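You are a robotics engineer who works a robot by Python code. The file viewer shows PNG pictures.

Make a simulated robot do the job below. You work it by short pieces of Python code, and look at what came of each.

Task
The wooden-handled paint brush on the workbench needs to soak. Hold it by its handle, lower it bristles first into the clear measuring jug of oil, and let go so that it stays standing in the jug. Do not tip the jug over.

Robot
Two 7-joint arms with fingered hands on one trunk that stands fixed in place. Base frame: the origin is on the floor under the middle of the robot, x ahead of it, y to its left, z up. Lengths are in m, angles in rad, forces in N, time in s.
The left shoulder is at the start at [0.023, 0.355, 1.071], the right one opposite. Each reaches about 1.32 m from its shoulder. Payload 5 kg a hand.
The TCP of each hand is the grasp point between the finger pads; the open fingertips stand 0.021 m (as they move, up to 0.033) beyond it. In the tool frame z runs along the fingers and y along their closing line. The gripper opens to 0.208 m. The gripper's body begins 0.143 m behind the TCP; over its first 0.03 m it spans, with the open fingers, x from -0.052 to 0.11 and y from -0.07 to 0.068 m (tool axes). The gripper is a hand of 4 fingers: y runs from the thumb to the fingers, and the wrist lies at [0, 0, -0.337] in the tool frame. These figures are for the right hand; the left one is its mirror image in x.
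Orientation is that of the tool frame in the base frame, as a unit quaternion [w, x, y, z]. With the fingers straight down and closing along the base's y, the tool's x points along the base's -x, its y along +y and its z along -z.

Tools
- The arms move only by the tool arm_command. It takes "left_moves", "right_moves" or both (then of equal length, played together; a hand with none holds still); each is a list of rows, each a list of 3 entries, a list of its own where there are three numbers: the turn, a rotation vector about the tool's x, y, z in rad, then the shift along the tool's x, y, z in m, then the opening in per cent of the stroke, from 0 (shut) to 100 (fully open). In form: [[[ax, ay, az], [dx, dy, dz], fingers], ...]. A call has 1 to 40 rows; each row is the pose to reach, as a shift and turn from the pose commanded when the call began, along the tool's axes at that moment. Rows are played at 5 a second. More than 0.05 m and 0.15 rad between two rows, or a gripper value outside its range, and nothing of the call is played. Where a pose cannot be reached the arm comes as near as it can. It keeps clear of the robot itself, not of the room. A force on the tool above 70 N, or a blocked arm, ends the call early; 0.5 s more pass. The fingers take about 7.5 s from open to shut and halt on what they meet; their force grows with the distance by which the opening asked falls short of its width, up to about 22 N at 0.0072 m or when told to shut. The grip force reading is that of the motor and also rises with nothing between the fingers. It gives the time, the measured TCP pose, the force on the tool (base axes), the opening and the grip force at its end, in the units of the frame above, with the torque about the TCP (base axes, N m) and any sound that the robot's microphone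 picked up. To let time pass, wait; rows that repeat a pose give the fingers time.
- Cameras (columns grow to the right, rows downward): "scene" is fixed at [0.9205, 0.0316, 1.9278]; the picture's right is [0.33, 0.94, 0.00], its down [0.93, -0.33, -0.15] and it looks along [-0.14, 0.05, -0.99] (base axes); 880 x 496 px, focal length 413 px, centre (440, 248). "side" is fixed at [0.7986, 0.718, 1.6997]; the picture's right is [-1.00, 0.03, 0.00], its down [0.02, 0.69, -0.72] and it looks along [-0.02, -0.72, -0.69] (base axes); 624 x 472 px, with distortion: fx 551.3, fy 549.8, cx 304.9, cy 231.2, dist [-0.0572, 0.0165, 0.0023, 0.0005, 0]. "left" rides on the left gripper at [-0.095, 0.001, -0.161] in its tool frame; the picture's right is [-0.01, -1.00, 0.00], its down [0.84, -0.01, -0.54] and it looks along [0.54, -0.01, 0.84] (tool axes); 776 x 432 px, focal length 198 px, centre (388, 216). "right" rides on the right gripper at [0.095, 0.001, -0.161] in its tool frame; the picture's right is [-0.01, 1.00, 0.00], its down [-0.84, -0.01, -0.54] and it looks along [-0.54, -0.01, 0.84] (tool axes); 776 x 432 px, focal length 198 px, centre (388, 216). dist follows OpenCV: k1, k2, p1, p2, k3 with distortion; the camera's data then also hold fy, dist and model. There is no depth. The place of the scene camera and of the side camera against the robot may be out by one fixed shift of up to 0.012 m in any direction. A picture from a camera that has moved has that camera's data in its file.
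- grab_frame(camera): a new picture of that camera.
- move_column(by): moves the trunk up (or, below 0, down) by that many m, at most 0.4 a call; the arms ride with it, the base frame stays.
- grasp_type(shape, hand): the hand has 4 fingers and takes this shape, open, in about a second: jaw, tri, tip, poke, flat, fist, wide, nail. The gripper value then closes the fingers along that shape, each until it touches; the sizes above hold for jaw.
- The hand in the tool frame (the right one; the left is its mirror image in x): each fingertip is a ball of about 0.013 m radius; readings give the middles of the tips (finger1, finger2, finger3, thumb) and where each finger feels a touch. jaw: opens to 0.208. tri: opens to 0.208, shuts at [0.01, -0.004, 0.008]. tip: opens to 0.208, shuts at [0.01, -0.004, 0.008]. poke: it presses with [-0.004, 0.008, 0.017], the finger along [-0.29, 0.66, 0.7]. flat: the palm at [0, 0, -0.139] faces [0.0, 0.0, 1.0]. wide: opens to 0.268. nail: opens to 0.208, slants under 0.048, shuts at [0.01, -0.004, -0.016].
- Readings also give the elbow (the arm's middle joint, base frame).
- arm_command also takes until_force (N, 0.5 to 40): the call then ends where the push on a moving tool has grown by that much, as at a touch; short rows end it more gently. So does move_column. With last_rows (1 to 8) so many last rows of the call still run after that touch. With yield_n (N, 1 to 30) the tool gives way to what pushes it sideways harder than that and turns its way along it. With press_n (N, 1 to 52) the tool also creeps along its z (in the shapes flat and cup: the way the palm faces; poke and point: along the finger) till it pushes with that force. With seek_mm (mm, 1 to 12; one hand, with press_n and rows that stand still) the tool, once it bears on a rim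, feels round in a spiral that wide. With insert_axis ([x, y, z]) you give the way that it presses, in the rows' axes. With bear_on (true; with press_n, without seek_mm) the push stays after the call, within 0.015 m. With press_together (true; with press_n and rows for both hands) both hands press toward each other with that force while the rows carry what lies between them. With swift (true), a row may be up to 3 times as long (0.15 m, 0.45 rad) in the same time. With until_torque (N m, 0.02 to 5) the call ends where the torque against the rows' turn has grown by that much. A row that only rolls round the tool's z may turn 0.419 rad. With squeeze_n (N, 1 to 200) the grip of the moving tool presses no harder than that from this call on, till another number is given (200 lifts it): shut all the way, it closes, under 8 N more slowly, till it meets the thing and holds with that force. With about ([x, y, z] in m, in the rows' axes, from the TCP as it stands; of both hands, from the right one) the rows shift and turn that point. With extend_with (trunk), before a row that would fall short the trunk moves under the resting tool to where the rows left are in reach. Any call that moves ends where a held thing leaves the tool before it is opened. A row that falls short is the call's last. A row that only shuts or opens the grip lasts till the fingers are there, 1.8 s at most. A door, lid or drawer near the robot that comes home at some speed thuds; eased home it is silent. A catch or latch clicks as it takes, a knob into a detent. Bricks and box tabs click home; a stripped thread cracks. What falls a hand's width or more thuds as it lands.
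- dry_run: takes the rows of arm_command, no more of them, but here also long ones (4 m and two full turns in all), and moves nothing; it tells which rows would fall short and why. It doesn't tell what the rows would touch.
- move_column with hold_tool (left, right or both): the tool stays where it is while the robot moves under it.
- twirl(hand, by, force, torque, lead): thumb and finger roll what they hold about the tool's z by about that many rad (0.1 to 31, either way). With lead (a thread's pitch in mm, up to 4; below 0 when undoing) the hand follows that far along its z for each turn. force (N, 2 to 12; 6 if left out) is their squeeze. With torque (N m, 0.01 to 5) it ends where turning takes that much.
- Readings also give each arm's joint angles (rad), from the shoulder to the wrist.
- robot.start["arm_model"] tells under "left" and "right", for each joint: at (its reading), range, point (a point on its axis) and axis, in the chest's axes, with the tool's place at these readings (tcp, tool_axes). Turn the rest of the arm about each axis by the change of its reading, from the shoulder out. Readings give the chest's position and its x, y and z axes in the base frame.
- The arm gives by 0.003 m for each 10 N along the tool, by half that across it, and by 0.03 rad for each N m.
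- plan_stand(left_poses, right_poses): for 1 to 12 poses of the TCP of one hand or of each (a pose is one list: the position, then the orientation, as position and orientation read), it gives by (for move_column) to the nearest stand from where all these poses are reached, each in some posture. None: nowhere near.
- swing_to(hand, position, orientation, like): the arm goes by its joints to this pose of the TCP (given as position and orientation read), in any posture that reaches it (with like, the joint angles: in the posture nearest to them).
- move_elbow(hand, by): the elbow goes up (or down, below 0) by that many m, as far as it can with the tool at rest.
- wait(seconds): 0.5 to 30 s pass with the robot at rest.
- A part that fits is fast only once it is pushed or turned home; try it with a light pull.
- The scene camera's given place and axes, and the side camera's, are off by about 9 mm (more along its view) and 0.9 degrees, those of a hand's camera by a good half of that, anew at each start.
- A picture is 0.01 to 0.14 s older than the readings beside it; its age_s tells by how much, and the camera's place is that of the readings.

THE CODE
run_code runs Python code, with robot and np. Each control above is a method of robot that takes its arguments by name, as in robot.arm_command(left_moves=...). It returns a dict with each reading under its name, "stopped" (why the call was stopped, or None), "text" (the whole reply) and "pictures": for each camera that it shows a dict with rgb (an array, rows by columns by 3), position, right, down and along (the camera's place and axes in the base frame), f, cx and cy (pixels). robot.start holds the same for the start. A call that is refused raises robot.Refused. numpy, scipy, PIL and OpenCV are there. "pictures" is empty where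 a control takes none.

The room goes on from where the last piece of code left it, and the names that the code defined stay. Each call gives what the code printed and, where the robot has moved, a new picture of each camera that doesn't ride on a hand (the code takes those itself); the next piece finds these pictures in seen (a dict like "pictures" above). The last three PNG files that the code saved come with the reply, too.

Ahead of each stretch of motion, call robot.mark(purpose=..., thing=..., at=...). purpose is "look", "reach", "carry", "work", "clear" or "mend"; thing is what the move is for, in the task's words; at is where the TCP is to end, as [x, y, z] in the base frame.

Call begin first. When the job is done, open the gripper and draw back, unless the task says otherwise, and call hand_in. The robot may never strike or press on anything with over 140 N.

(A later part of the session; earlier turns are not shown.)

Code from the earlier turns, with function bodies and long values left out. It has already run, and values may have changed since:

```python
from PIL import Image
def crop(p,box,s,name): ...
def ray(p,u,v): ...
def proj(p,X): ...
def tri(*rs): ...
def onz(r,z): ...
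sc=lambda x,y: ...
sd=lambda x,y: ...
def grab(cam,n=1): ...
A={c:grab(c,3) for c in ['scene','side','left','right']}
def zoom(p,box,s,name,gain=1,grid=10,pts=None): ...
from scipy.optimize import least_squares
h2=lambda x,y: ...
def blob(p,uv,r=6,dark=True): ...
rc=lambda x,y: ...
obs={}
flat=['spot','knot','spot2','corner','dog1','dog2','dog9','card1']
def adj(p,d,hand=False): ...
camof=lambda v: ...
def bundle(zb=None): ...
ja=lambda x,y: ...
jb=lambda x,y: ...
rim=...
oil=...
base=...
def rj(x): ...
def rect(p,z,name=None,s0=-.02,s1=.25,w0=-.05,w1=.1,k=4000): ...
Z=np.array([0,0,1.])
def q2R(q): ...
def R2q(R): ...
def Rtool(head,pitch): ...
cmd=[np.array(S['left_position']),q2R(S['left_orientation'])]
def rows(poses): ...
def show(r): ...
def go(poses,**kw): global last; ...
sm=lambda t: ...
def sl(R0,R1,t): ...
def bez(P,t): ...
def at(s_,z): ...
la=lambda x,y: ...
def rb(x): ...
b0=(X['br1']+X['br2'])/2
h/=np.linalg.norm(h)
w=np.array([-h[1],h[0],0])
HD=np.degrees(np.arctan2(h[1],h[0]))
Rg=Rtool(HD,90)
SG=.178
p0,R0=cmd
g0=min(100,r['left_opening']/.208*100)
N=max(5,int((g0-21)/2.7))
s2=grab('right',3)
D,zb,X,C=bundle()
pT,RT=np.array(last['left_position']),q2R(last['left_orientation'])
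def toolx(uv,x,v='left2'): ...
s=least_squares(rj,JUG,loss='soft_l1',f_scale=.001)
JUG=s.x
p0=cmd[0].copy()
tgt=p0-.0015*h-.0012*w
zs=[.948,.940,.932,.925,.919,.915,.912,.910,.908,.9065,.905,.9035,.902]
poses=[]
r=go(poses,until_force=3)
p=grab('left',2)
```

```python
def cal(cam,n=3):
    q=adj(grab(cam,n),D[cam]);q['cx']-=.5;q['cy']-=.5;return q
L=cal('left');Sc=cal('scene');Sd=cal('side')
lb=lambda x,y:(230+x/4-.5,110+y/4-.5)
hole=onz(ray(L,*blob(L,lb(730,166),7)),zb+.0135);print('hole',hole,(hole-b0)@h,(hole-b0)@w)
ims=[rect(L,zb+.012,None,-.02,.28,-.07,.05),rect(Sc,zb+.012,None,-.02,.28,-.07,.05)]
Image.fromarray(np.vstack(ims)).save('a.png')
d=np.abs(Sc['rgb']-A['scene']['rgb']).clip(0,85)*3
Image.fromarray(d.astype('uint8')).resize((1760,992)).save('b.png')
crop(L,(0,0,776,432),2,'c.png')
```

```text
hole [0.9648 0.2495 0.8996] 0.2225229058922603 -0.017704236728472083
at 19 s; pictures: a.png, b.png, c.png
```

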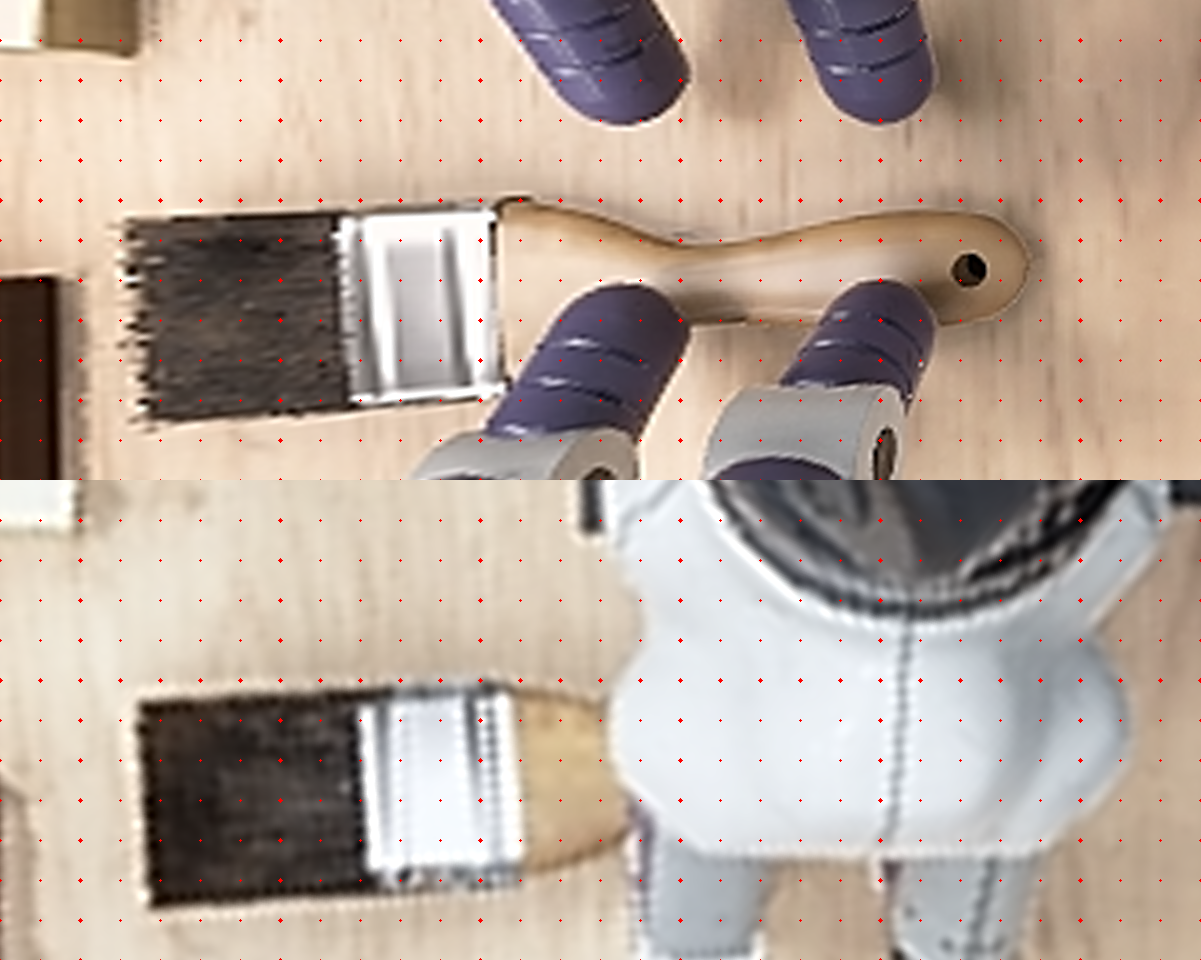

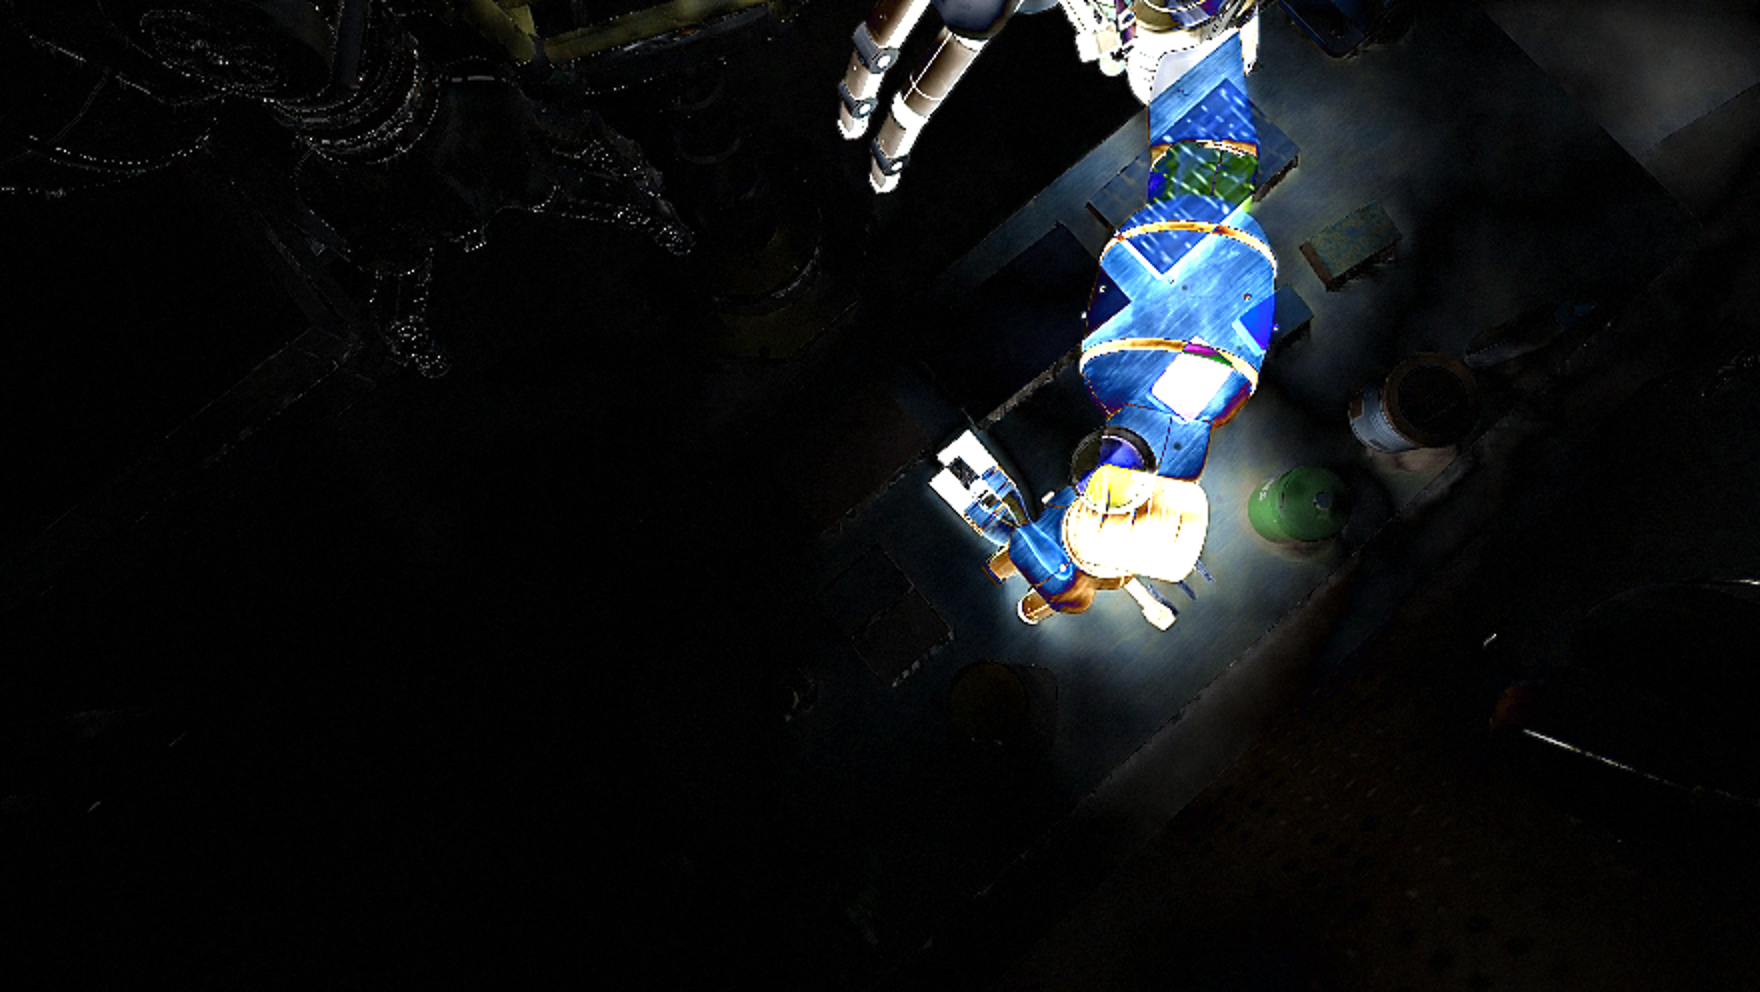

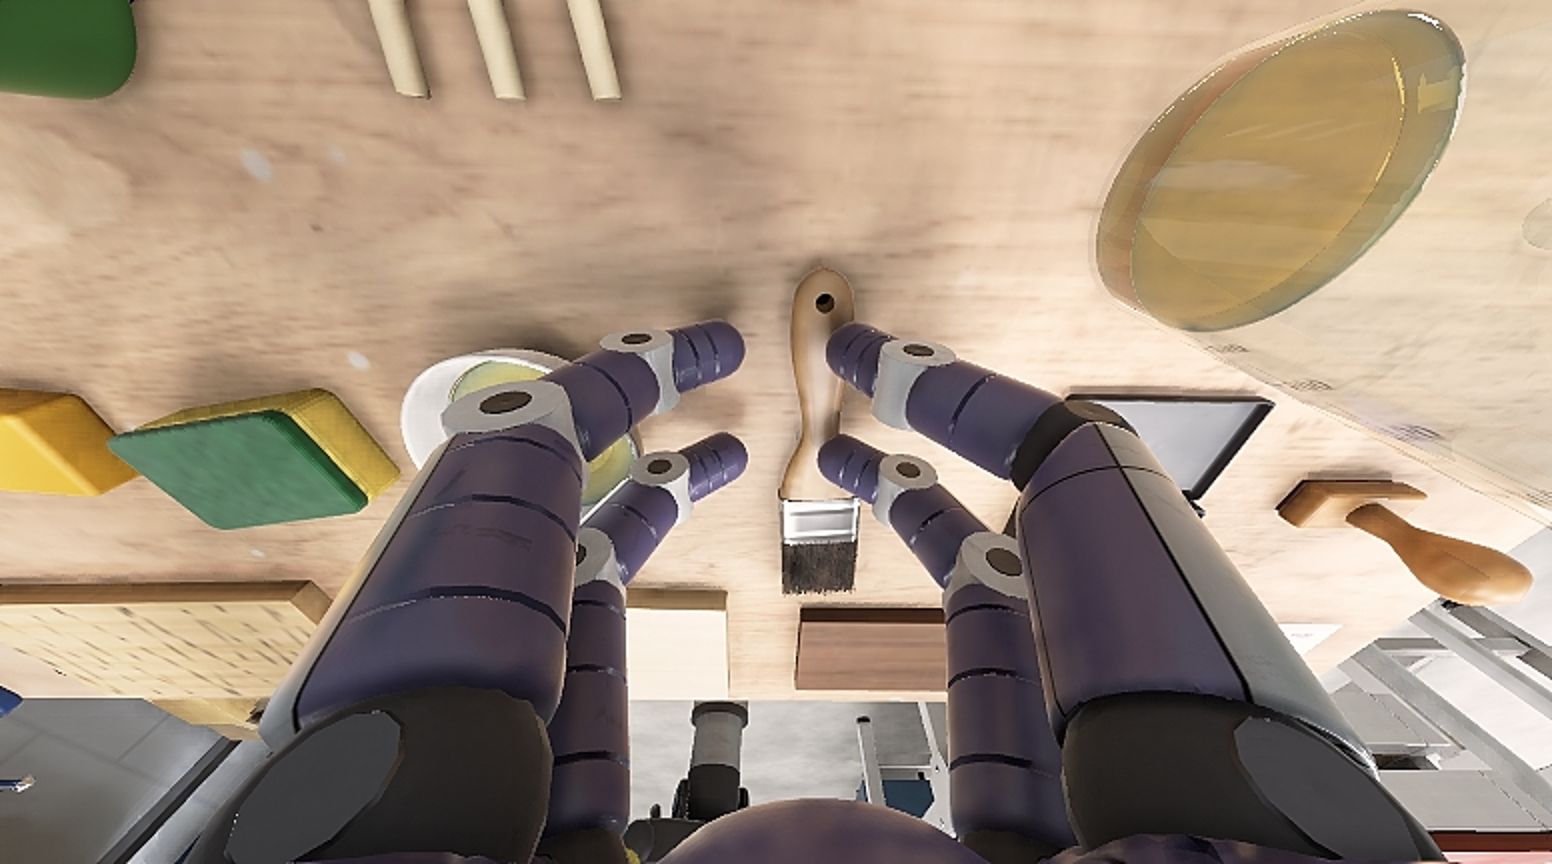

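```python
b0=b0+.0155*h-.030*w
h=hole-b0;h[2]=0;print(np.linalg.norm(h));h/=np.linalg.norm(h);w=np.array([-h[1],h[0],0])
HD=np.degrees(np.arctan2(h[1],h[0]));Rg=Rtool(HD,90);print(HD)
SG=.177
robot.mark(purpose='mend',thing='handle of the paint brush',at=at(SG,zb+.023).tolist())
p0,R0=cmd[0].copy(),cmd[1].copy()
poses=[]
for t,z,g in [(0,.923,17),(.15,.928,19.5),(.5,.930,19.5),(.85,.929,19.5),(1,.926,19.5)]:
    p=p0+(at(SG,z)-p0)*t;p[2]=z;poses.append((p,sl(R0,Rg,t),g))
poses+=[(at(SG,z),Rg,19.5) for z in (.922,.918,.915,.912,.910,.9085,.907,.9055,.904,.9025,.901)]
r=go(poses,until_force=3)
L=cal('left');zoom(L,(230,110,560,320),4,'a.png')
```

```text
0.20738772711639683
25.399126526521666
stopped: stopped in row 16 (left hand): the force on the tool changed by as much as was asked; the commanded pose now lies on the row's line, as far along as the tool got
time: 22.7
left_position: [0.9392, 0.2354, 0.903]
left_orientation: [0.0, -0.217, 0.976, 0.002]
left_force: [-0.5, 0.4, 0.1]
left_torque: [-0.01, -0.01, -0.01]
left_opening: 0.0405
left_grip_force: 0.0
left_shape: jaw
left_fingertips: [[-0.0292, 0.0332, 0.0088], [0.029, 0.0334, 0.0088], [0.0294, -0.0331, 0.0079], [-0.0289, -0.0322, 0.0083]]
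left_joint angles: [1.892, 0.206, -1.936, 0.747, -1.154, 1.602, -0.641]
left_elbow: [0.5109, 0.4274, 1.2116]
left joints allow a turn about the tool's z of: [2.269, -3.665]
trunk travel left (down, up): [-0.449, 0.172]
chest position: [0.0031, -0.0007, 1.0706]
chest axes: [[0.9999, 0.0, -0.0124], [0.0, 1.0, 0.0], [0.0124, 0.0, 0.9999]]
stopped in row 16 (left hand): the force on the tool changed by as much as was asked; the commanded pose now lies on the row's line, as far along as the tool got
at 23 s; pictures: scene, side, a.png
```

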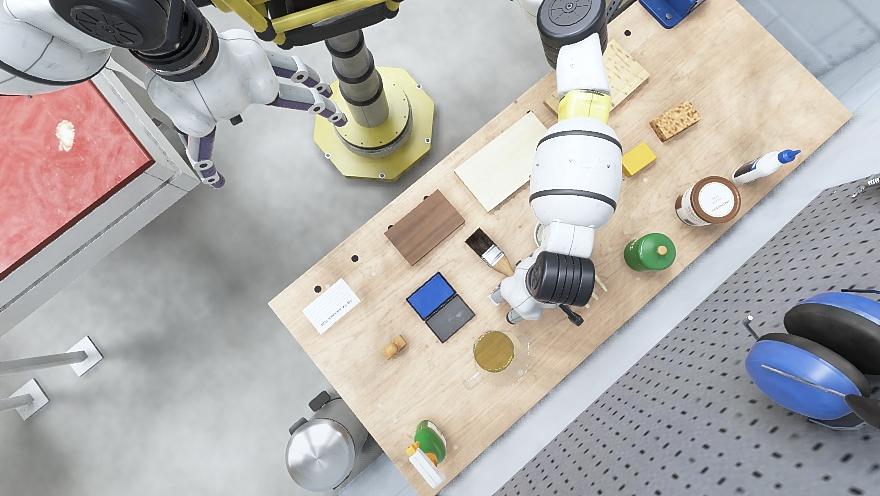

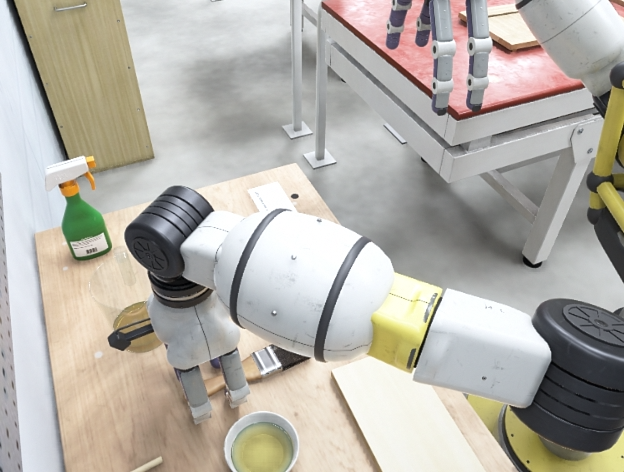

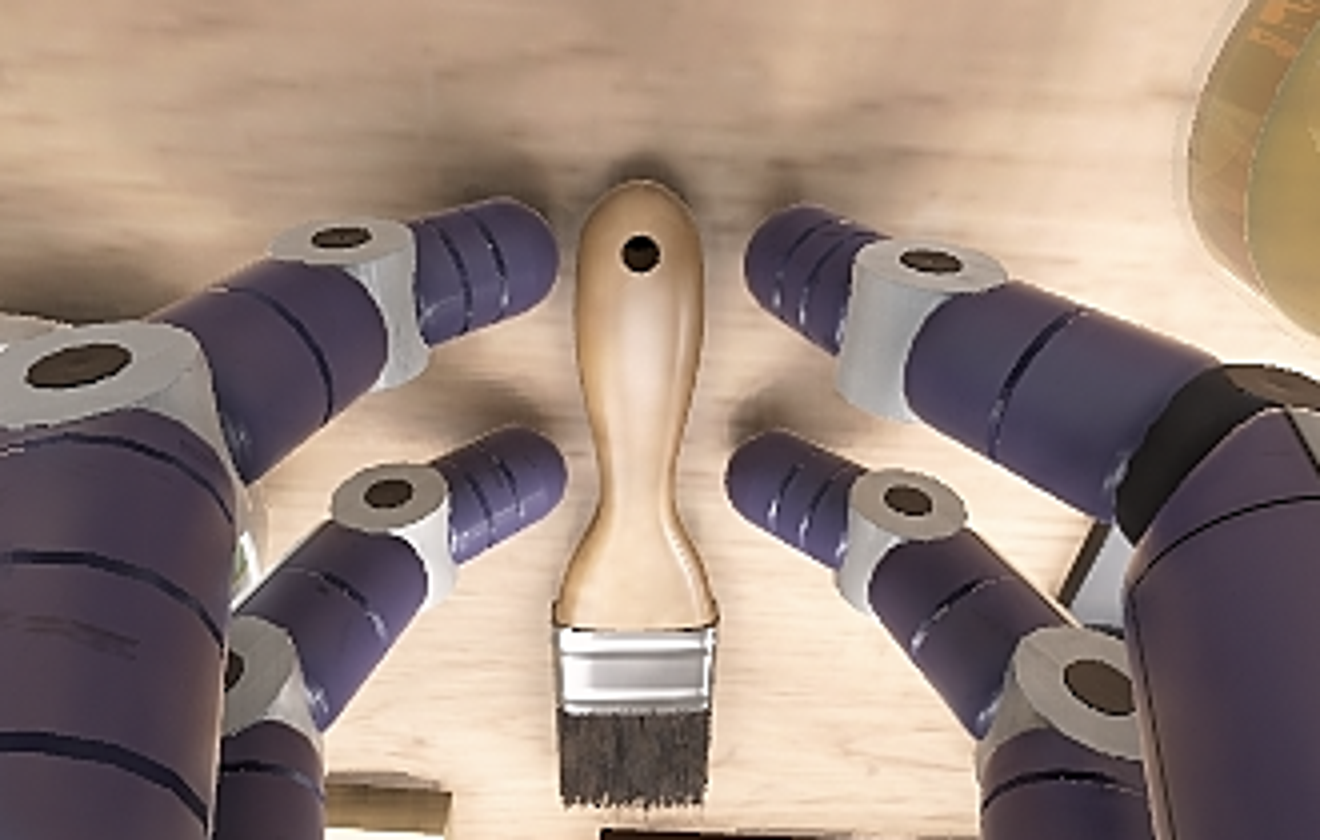

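```python
robot.mark(purpose='reach',thing='handle of the paint brush',at=(cmd[0]+.002*w).tolist())
p0,R0=cmd[0].copy(),cmd[1].copy()
p1=p0+.002*w
r=go([(p1,R0,g) for g in (17,14,11,8,0,0,0)],squeeze_n=14)
A['left3']=grab('left',3);zoom(A['left3'],(230,110,560,330),4,'a.png')
```

```text
stopped: stopped in row 3 (left hand): the held thing left the tool; the commanded pose is now the measured one
time: 24.0
left_position: [0.9377, 0.2363, 0.9035]
left_orientation: [0.001, -0.217, 0.976, 0.003]
left_force: [1.0, 0.2, 1.5]
left_mean force: [-0.1, 0.0, 0.36]
left_torque: [-0.01, 0.05, -0.01]
left_opening: 0.0253
left_grip_force: 4.6
left_shape: jaw
left_fingertips: [[-0.0298, 0.0212, 0.0072], [0.0287, 0.0214, 0.0074], [0.0294, -0.0213, 0.0073], [-0.0287, -0.0236, 0.0077]]
left_touch: [-, -, [0.0282, -0.0118, 0.014], [-0.022, -0.0173, 0.0146]]
left_joint angles: [1.895, 0.213, -1.936, 0.757, -1.154, 1.6, -0.637]
left_elbow: [0.5101, 0.4279, 1.2147]
left joints allow a turn about the tool's z of: [2.269, -3.665]
trunk travel left (down, up): [-0.449, 0.172]
chest position: [0.0031, -0.0007, 1.0706]
chest axes: [[0.9999, 0.0, -0.0124], [0.0, 1.0, 0.0], [0.0124, 0.0, 0.9999]]
stopped in row 3 (left hand): the held thing left the tool; the commanded pose is now the measured one
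at 24 s; pictures: scene, side, a.png
```

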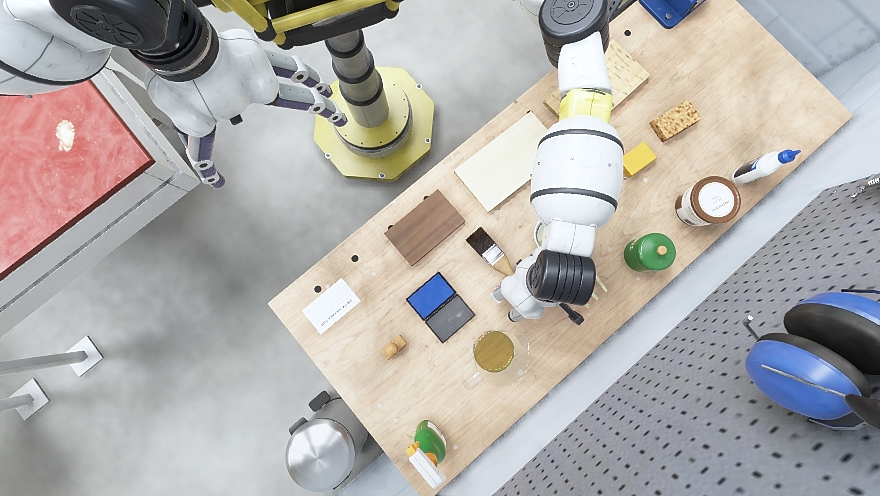

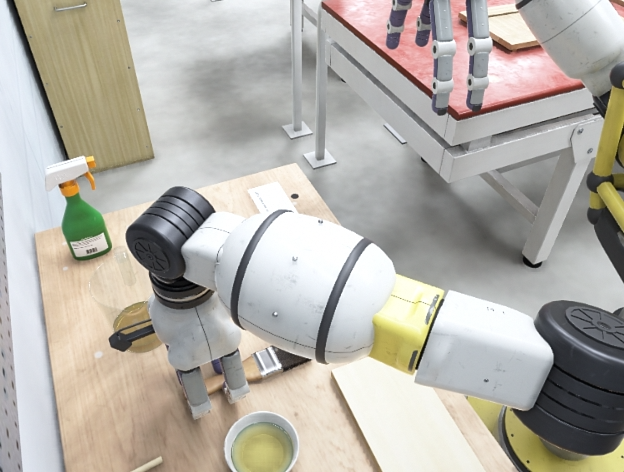

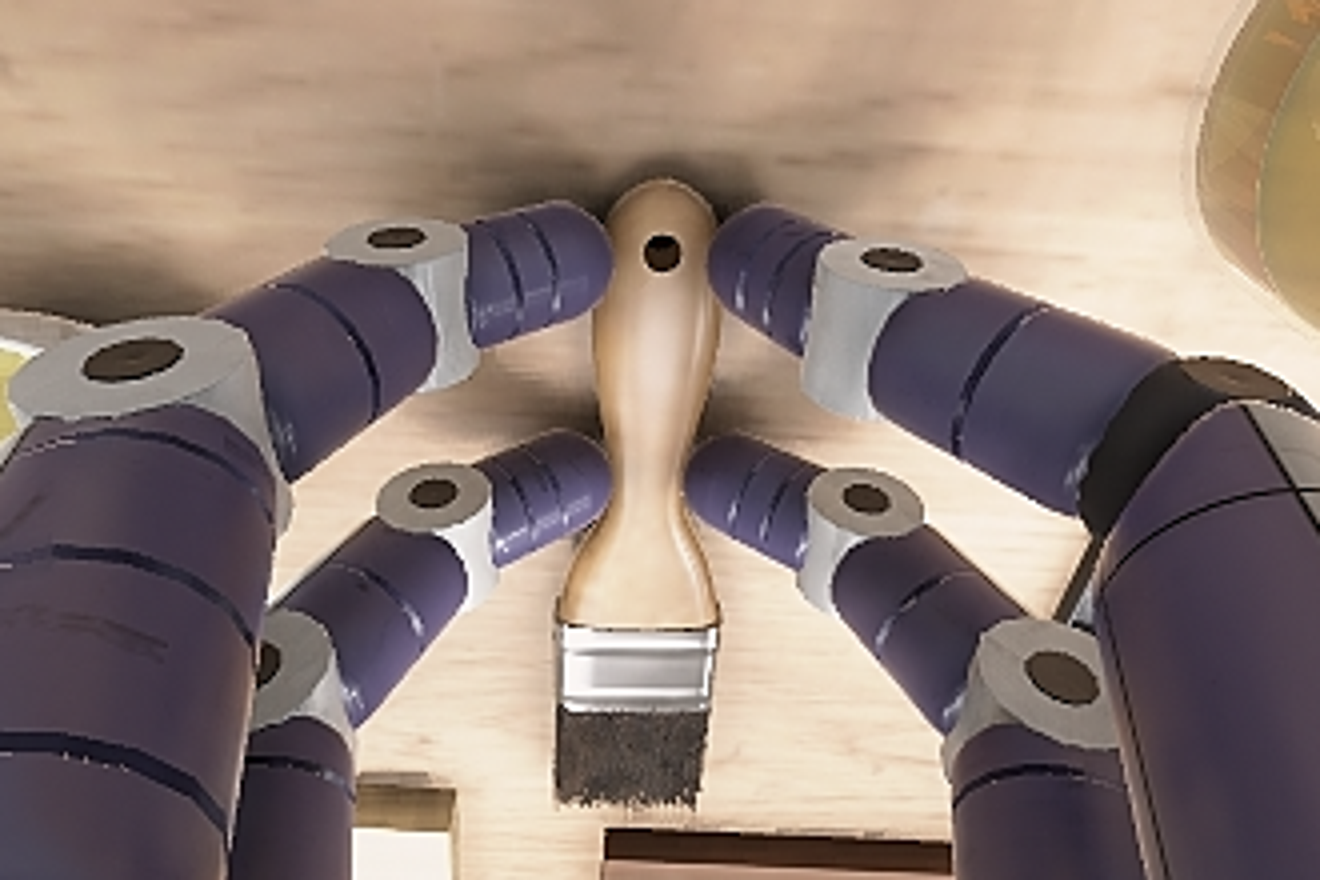

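```python
p0,R0=cmd[0].copy(),cmd[1].copy()
p1=p0-.0012*Z
r=go([(p1,R0,0)]*4,squeeze_n=14)
A3=grab('left',3);zoom(A3,(230,110,560,330),4,'a.png')
```

```text
stopped: None
time: 25.0
left_position: [0.9377, 0.2365, 0.9036]
left_orientation: [0.001, -0.218, 0.976, 0.003]
left_force: [0.9, 0.0, 3.3]
left_mean force: [0.12, 0.64, 2.78]
left_torque: [0.01, 0.02, 0.02]
left_opening: 0.0227
left_grip_force: 4.6
left_shape: jaw
left_fingertips: [[-0.0283, 0.0191, 0.0068], [0.0293, 0.0195, 0.0085], [0.029, -0.0218, 0.008], [-0.0295, -0.0226, 0.0072]]
left_touch: [[-0.0226, 0.0123, 0.0131], [0.0289, 0.0092, 0.0135], [0.0279, -0.0126, 0.0144], [-0.0242, -0.0157, 0.013]]
left_joint angles: [1.895, 0.213, -1.934, 0.759, -1.154, 1.6, -0.637]
left_elbow: [0.5101, 0.4279, 1.2147]
left joints allow a turn about the tool's z of: [2.269, -3.665]
trunk travel left (down, up): [-0.449, 0.172]
chest position: [0.003, -0.0007, 1.0706]
chest axes: [[0.9999, 0.0, -0.0123], [0.0, 1.0, 0.0], [0.0123, 0.0, 0.9999]]
at 25 s; pictures: scene, side, a.png
```

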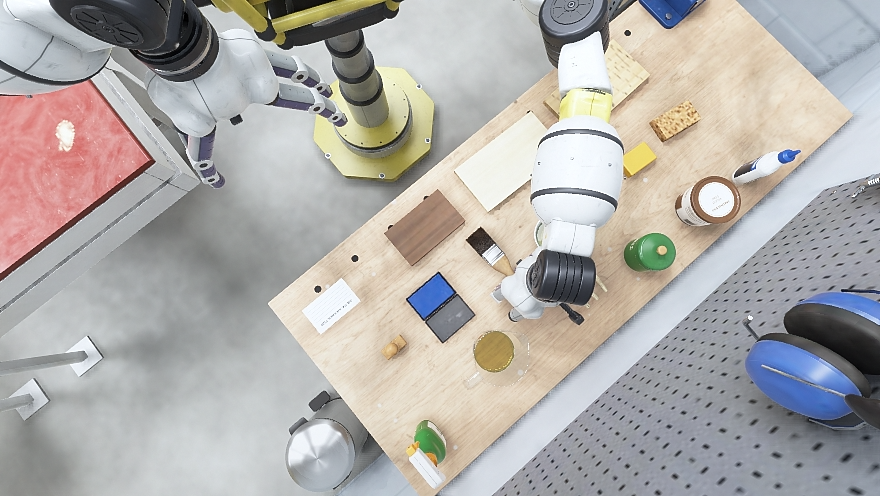

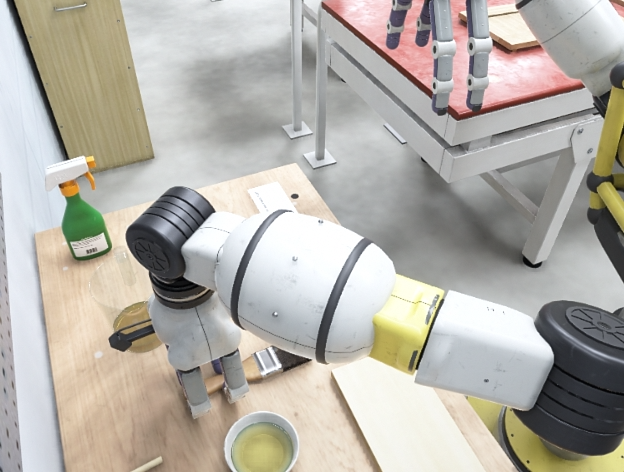

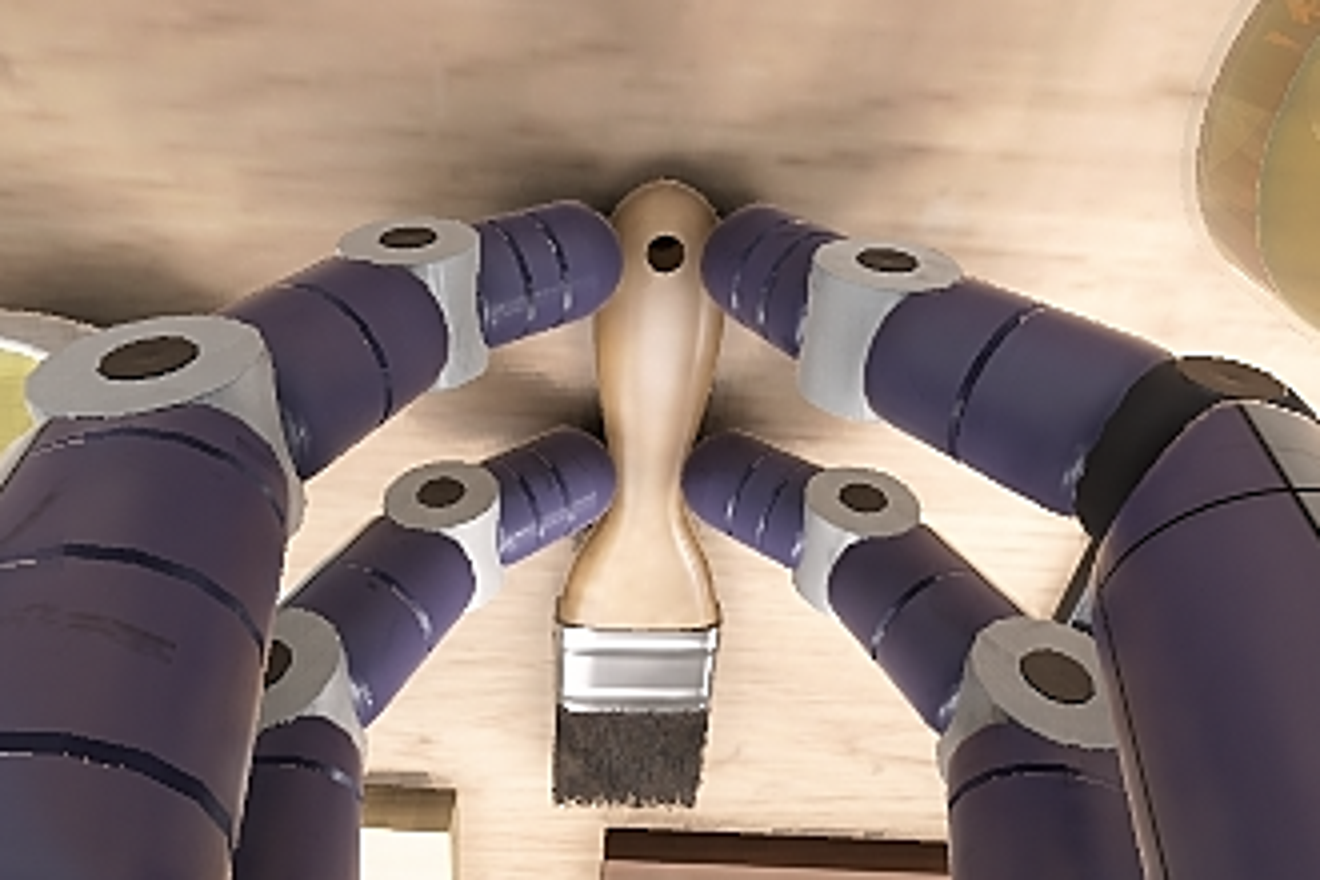

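```python
J=np.array([JUG[0],JUG[1],.880])
robot.mark(purpose='carry',thing='paint brush',at=[1.09,.125,1.06])
p0,R0=cmd[0].copy(),cmd[1].copy()
pG=np.array(last['left_position']);RG=q2R(last['left_orientation'])
r=go([(p0+dz*Z-ds*h,R0,0) for dz,ds in [(.002,0),(.005,0),(.010,.001),(.016,.003),(.021,.005)]])
A4=grab('left',3);zoom(A4,(230,110,560,330),4,'a.png')
```

```text
stopped: stopped in row 5 (left hand): the held thing left the tool; the commanded pose is now the measured one
time: 26.2
left_position: [0.9357, 0.2366, 0.9202]
left_orientation: [0.001, -0.217, 0.976, 0.003]
left_force: [0.0, 1.3, 0.4]
left_torque: [-0.02, -0.04, 0.01]
left_opening: 0.0103
left_grip_force: 0.0
left_shape: jaw
left_fingertips: [[-0.0296, 0.0141, 0.008], [0.0287, 0.0136, 0.0078], [0.0289, -0.0164, 0.0082], [-0.0292, -0.0192, 0.0075]]
left_joint angles: [1.909, 0.213, -1.929, 0.759, -1.152, 1.616, -0.634]
left_elbow: [0.5045, 0.4301, 1.2229]
left joints allow a turn about the tool's z of: [2.269, -3.665]
trunk travel left (down, up): [-0.449, 0.172]
chest position: [0.003, -0.0007, 1.0706]
chest axes: [[0.9999, 0.0, -0.0123], [0.0, 1.0, 0.0], [0.0123, 0.0, 0.9999]]
stopped in row 5 (left hand): the held thing left the tool; the commanded pose is now the measured one
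at 26 s; pictures: scene, side, a.png
```

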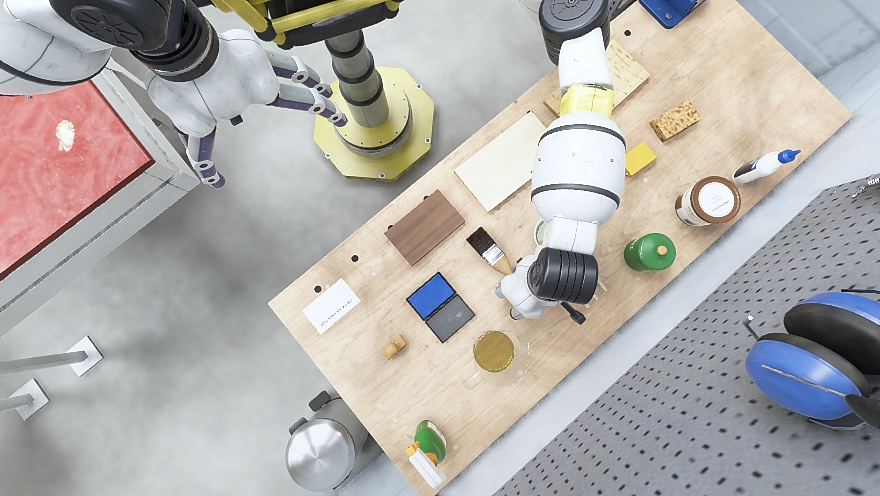

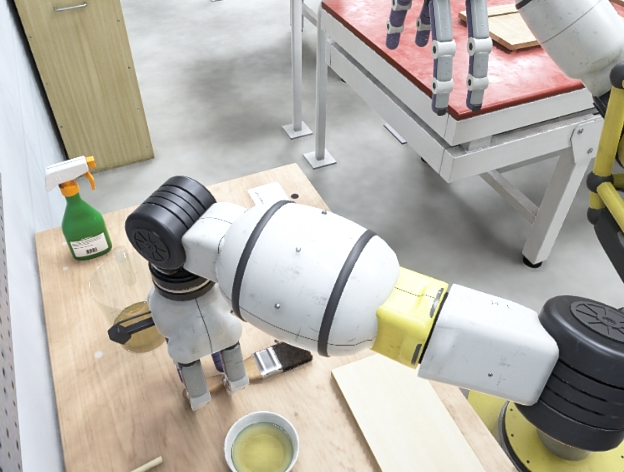

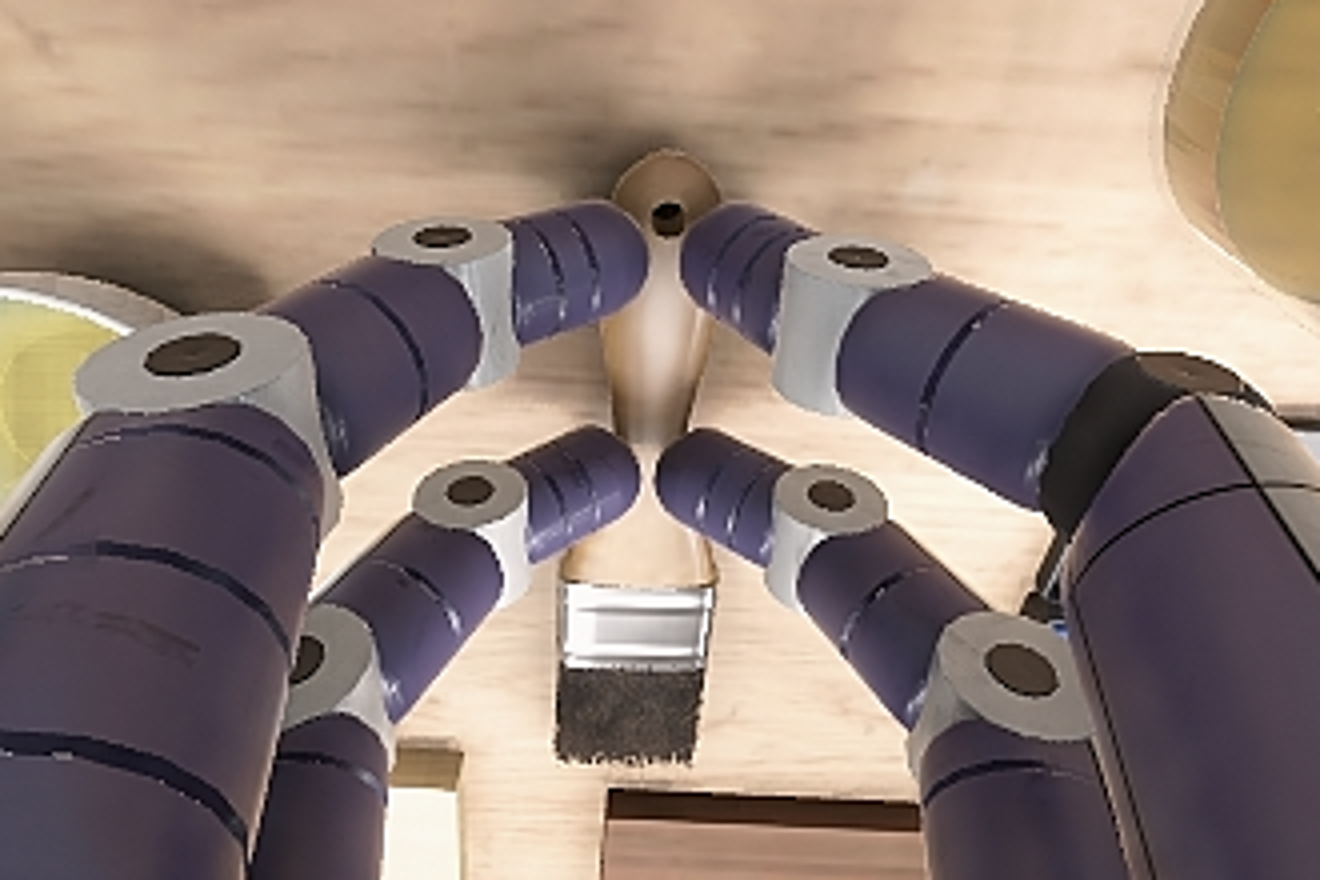

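```python
del A['left3']
A['left4']=grab('left',3)
crop(A['left4'],(0,0,776,432),2,'b.png')
D,zb,X,C=bundle(.880);print(zb,X['hole'],D)
s=least_squares(rj,JUG,loss='soft_l1',f_scale=.001);JUG=s.x;print(JUG)
s=least_squares(rb,[.85,.35,.93,.053]);BW=s.x;print('bowl',BW)
L=C['left4'];Sc=cal('scene');Sd=cal('side')
ims=[rect(q,zb+.012,None,-.02,.28,-.04,.04) for q in (L,Sc,Sd)]
Image.fromarray(np.vstack(ims)).save('a.png')
print('spout',tri(ray(C['scene'],*ja(785,175)),ray(C['right'],*rc(645,965))))
```

```text
res pad1 right [ 0.2385 -1.23  ]
0.8804058424725059 [0.943  0.2587 0.8946] {'scene': array([ 0.001 ,  0.0019, -0.0001, -0.0157, -0.0091, -0.0183]), 'side': array([-0.0032,  0.003 ,  0.0077,  0.0065,  0.004 , -0.0024]), 'left': array([-0.0018,  0.0016,  0.0035,  0.0006, -0.0005, -0.0036]), 'right': array([-0.003 , -0.0027,  0.0049,  0.0126, -0.012 , -0.0081])}
[1.067  0.1155 1.0255 0.0589 0.906  0.0495 0.0472]
bowl [0.8481 0.3522 0.92   0.0551]
spout (array([1.0417, 0.1815, 1.0233]), [0.0002, 0.0002])
at 26 s; pictures: b.png, a.png
```

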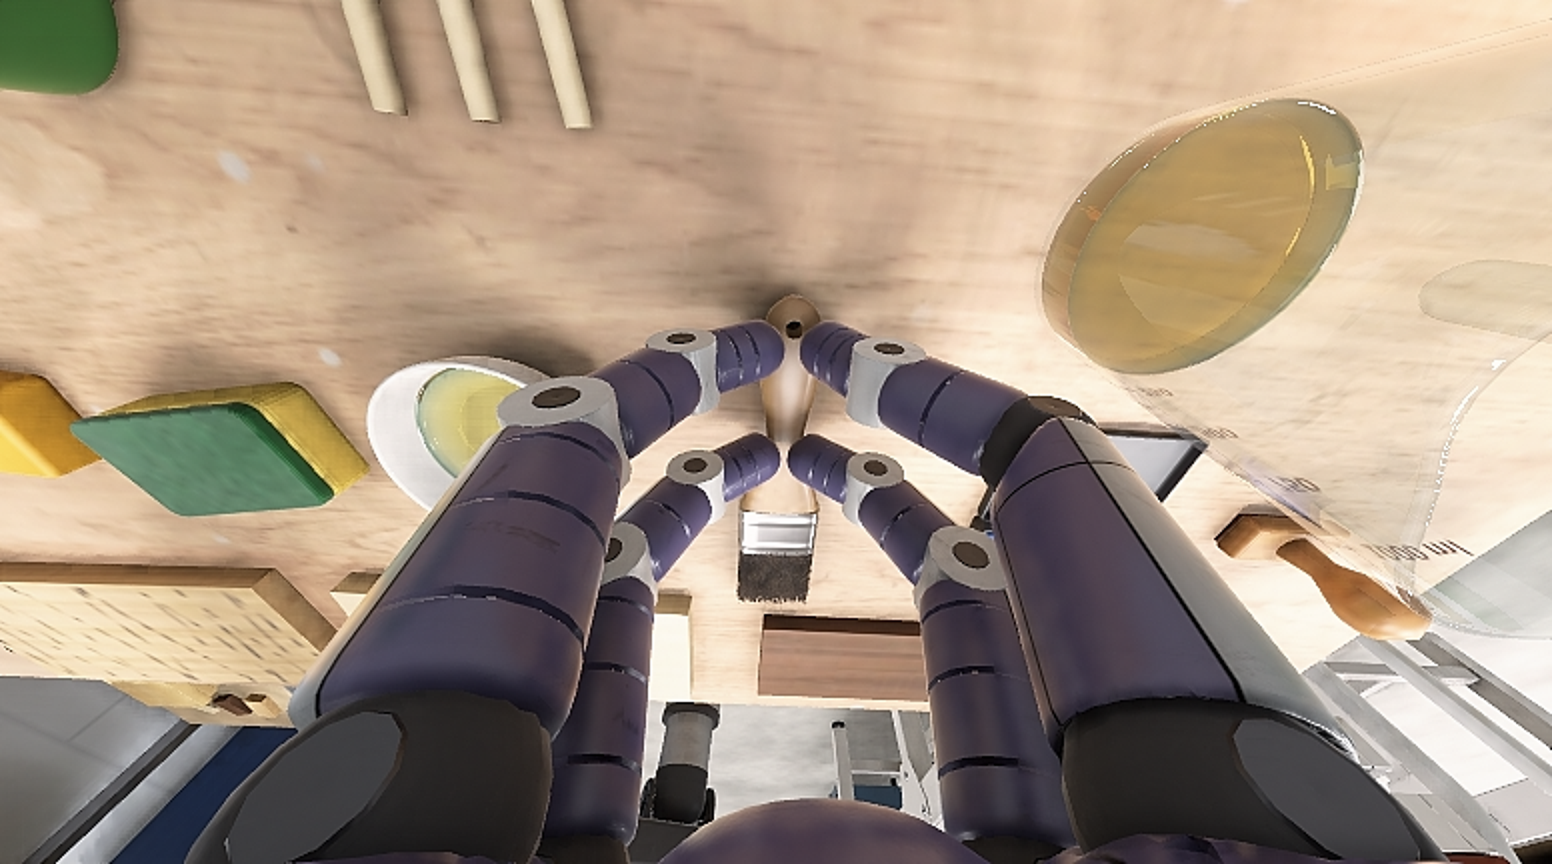

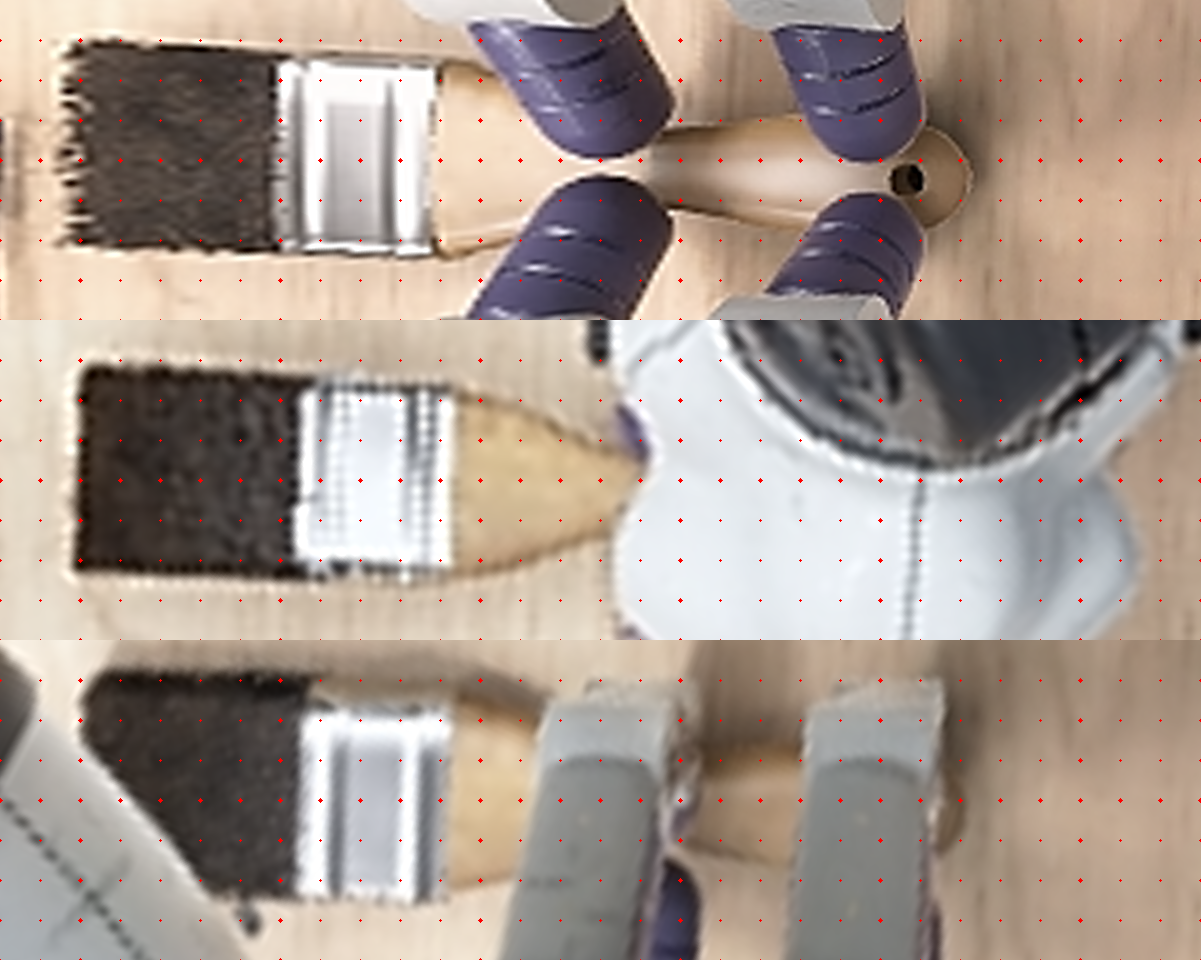

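```python
hole=b0+.206*h-.0047*w;b0=b0+.003*w-.0005*h
h=hole-b0;h[2]=0;h/=np.linalg.norm(h);w=np.array([-h[1],h[0],0])
HD=np.degrees(np.arctan2(h[1],h[0]));Rg=Rtool(HD,90);print(HD)
from scipy.spatial import cKDTree
J=np.array([JUG[0],JUG[1],zb])
asp=np.arctan2(.1815-J[1],1.0417-J[0])
def jugpts(J):
    o=[]
    for z in np.linspace(0,.1455,50):
        for a in np.linspace(-np.pi,np.pi,180):
            R=.049+.011*z/.1455+.014*np.exp(-(a/.4)**2)*max(0,(z-.105)/.04)**1.3
            o.append(J+[R*np.cos(a+asp),R*np.sin(a+asp),z])
    return np.array(o)
TJ=cKDTree(jugpts(J))
TB=cKDTree([[BW[0]+(.056-.3*d)*np.cos(a),BW[1]+(.056-.3*d)*np.sin(a),BW[2]+.001-d] for a in np.linspace(0,6.283,200) for d in np.linspace(0,.04,14)])
def handsph(g):
    P=[]
    for sx in(-1,1):
        for sy in(-1,1):
            if g>.1: pts=[(.117,.008),(.118,-.03),(.092,-.085),(.045,-.17)]
            else:
                y=g/2+.013;pts=[(y,-.016),(y+.033,-.035),(.0896+.6*(y-.0355),-.084),(.045,-.17)]
            rad=[.013,.0145,.018,.024]
            for i in range(3):
                for t in np.linspace(0,1,9):
                    a=np.array(pts[i])*(1-t)+np.array(pts[i+1])*t
                    P.append([sx*.029,sy*a[0],a[1],rad[i]*(1-t)+rad[i+1]*t])
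            for i,hw,rr in[(1,.014,.0135),(2,.017,.016)]:
                for e in(-hw,hw):
                    for a in np.linspace(0,6.283,16):P.append([sx*.029+e,sy*pts[i][0]+rr*np.cos(a),pts[i][1]+rr*np.sin(a),0])
    P.append([-.095,0,-.161,.02])
    return np.array(P)
def clear(p,R,g):
    P=handsph(g);W=p+P[:,:3]@R.T
    return np.array([(T.query(W)[0]-P[:,3]).min() for T in(TJ,TB)])
for s_ in(.12,.13,.14,.15):print('open',s_,clear(at(s_,.96),Rg,.208))
for z in(.96,.94,.92,.90,.89,.882):
    print(z,[ (s_,clear(at(s_,z),Rg,.04).round(3).tolist()) for s_ in(.14,.15,.16,.169,.214)])
```

```text
23.263663084145023
open 0.12 [0.0326 0.018 ]
open 0.13 [0.0232 0.0187]
open 0.14 [0.0138 0.0213]
open 0.15 [0.0048 0.0192]
0.96 [(0.14, [0.027, 0.064]), (0.15, [0.02, 0.063]), (0.16, [0.014, 0.062]), (0.169, [0.01, 0.062]), (0.214, [-0.011, 0.066])]
0.94 [(0.14, [0.023, 0.046]), (0.15, [0.016, 0.045]), (0.16, [0.009, 0.044]), (0.169, [0.003, 0.044]), (0.214, [-0.017, 0.048])]
0.92 [(0.14, [0.025, 0.028]), (0.15, [0.018, 0.028]), (0.16, [0.011, 0.027]), (0.169, [0.005, 0.027]), (0.214, [-0.011, 0.031])]
0.9 [(0.14, [0.026, 0.015]), (0.15, [0.019, 0.014]), (0.16, [0.013, 0.013]), (0.169, [0.007, 0.013]), (0.214, [-0.004, 0.019])]
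0.89 [(0.14, [0.027, 0.012]), (0.15, [0.02, 0.01]), (0.16, [0.013, 0.008]), (0.169, [0.008, 0.008]), (0.214, [-0.003, 0.017])]
0.882 [(0.14, [0.028, 0.009]), (0.15, [0.021, 0.007]), (0.16, [0.014, 0.005]), (0.169, [0.009, 0.004]), (0.214, [-0.003, 0.015])]
at 26 s; pictures: none, as the robot has not moved
```

```python
SG=.169
robot.mark(purpose='mend',thing='handle of the paint brush',at=at(SG,.88).tolist())
p0,R0=cmd[0].copy(),cmd[1].copy()
up=at(.13,.96)
go([(bez([p0,at(.15,.935),up],sm(t)),sl(R0,Rg,t),5+12*t) for t in np.arange(1,6)/5])
r=robot.grasp_type(shape='nail',hand='left')
g0=min(100,r['left_opening']/.208*100)
N=27
poses=[(up+(at(.14,.95)-up)*t*t,Rg,g0+(18.5-g0)*t) for t in np.arange(1,N+1)/N]
poses+=[(bez([at(.14,.95),at(.15,.91),at(.163,.905)],t),Rg,18.5) for t in (.08,.2,.38,.58,.78,.93,1)]
r=go(poses)
L=cal('left');crop(L,(0,0,776,432),2,'b.png');rect(L,zb+.012,'a.png',-.02,.28,-.05,.05)
```

```text
stopped: None
time: 27.8
left_position: [0.8932, 0.2139, 0.959]
left_orientation: [0.002, -0.206, 0.979, 0.001]
left_force: [0.3, -0.4, 0.4]
left_torque: [-0.04, -0.01, -0.02]
left_opening: 0.0354
left_grip_force: 0.1
left_shape: jaw
left_fingertips: [[-0.0286, 0.03, 0.0084], [0.0286, 0.0307, 0.0075], [0.0293, -0.03, 0.0075], [-0.0289, -0.031, 0.0078]]
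left_joint angles: [1.979, 0.267, -1.902, 0.93, -1.138, 1.627, -0.545]
left_elbow: [0.4914, 0.4568, 1.2514]
left joints allow a turn about the tool's z of: [2.443, -3.665]
trunk travel left (down, up): [-0.449, 0.172]
chest position: [0.0031, -0.0008, 1.0706]
chest axes: [[0.9999, 0.0, -0.0124], [0.0, 1.0, 0.0001], [0.0124, -0.0001, 0.9999]]
stopped: None
time: 43.5
left_position: [0.924, 0.2269, 0.9039]
left_orientation: [0.0, -0.201, 0.98, 0.0]
left_force: [-0.9, 0.5, 0.7]
left_torque: [0.01, 0.02, -0.04]
left_opening: 0.0379
left_grip_force: 0.1
left_shape: nail
left_fingertips: [[-0.0292, 0.0325, -0.0164], [0.0296, 0.0315, -0.0156], [0.0285, -0.0317, -0.0148], [-0.0294, -0.0319, -0.0154]]
left_joint angles: [1.901, 0.239, -1.909, 0.836, -1.171, 1.59, -0.618]
left_elbow: [0.5063, 0.4436, 1.2168]
left joints allow a turn about the tool's z of: [2.269, -3.665]
trunk travel left (down, up): [-0.449, 0.172]
chest position: [0.0031, -0.0007, 1.0706]
chest axes: [[0.9999, 0.0, -0.0124], [0.0, 1.0, 0.0], [0.0124, 0.0, 0.9999]]
at 43 s; pictures: scene, side, b.png, a.png
```

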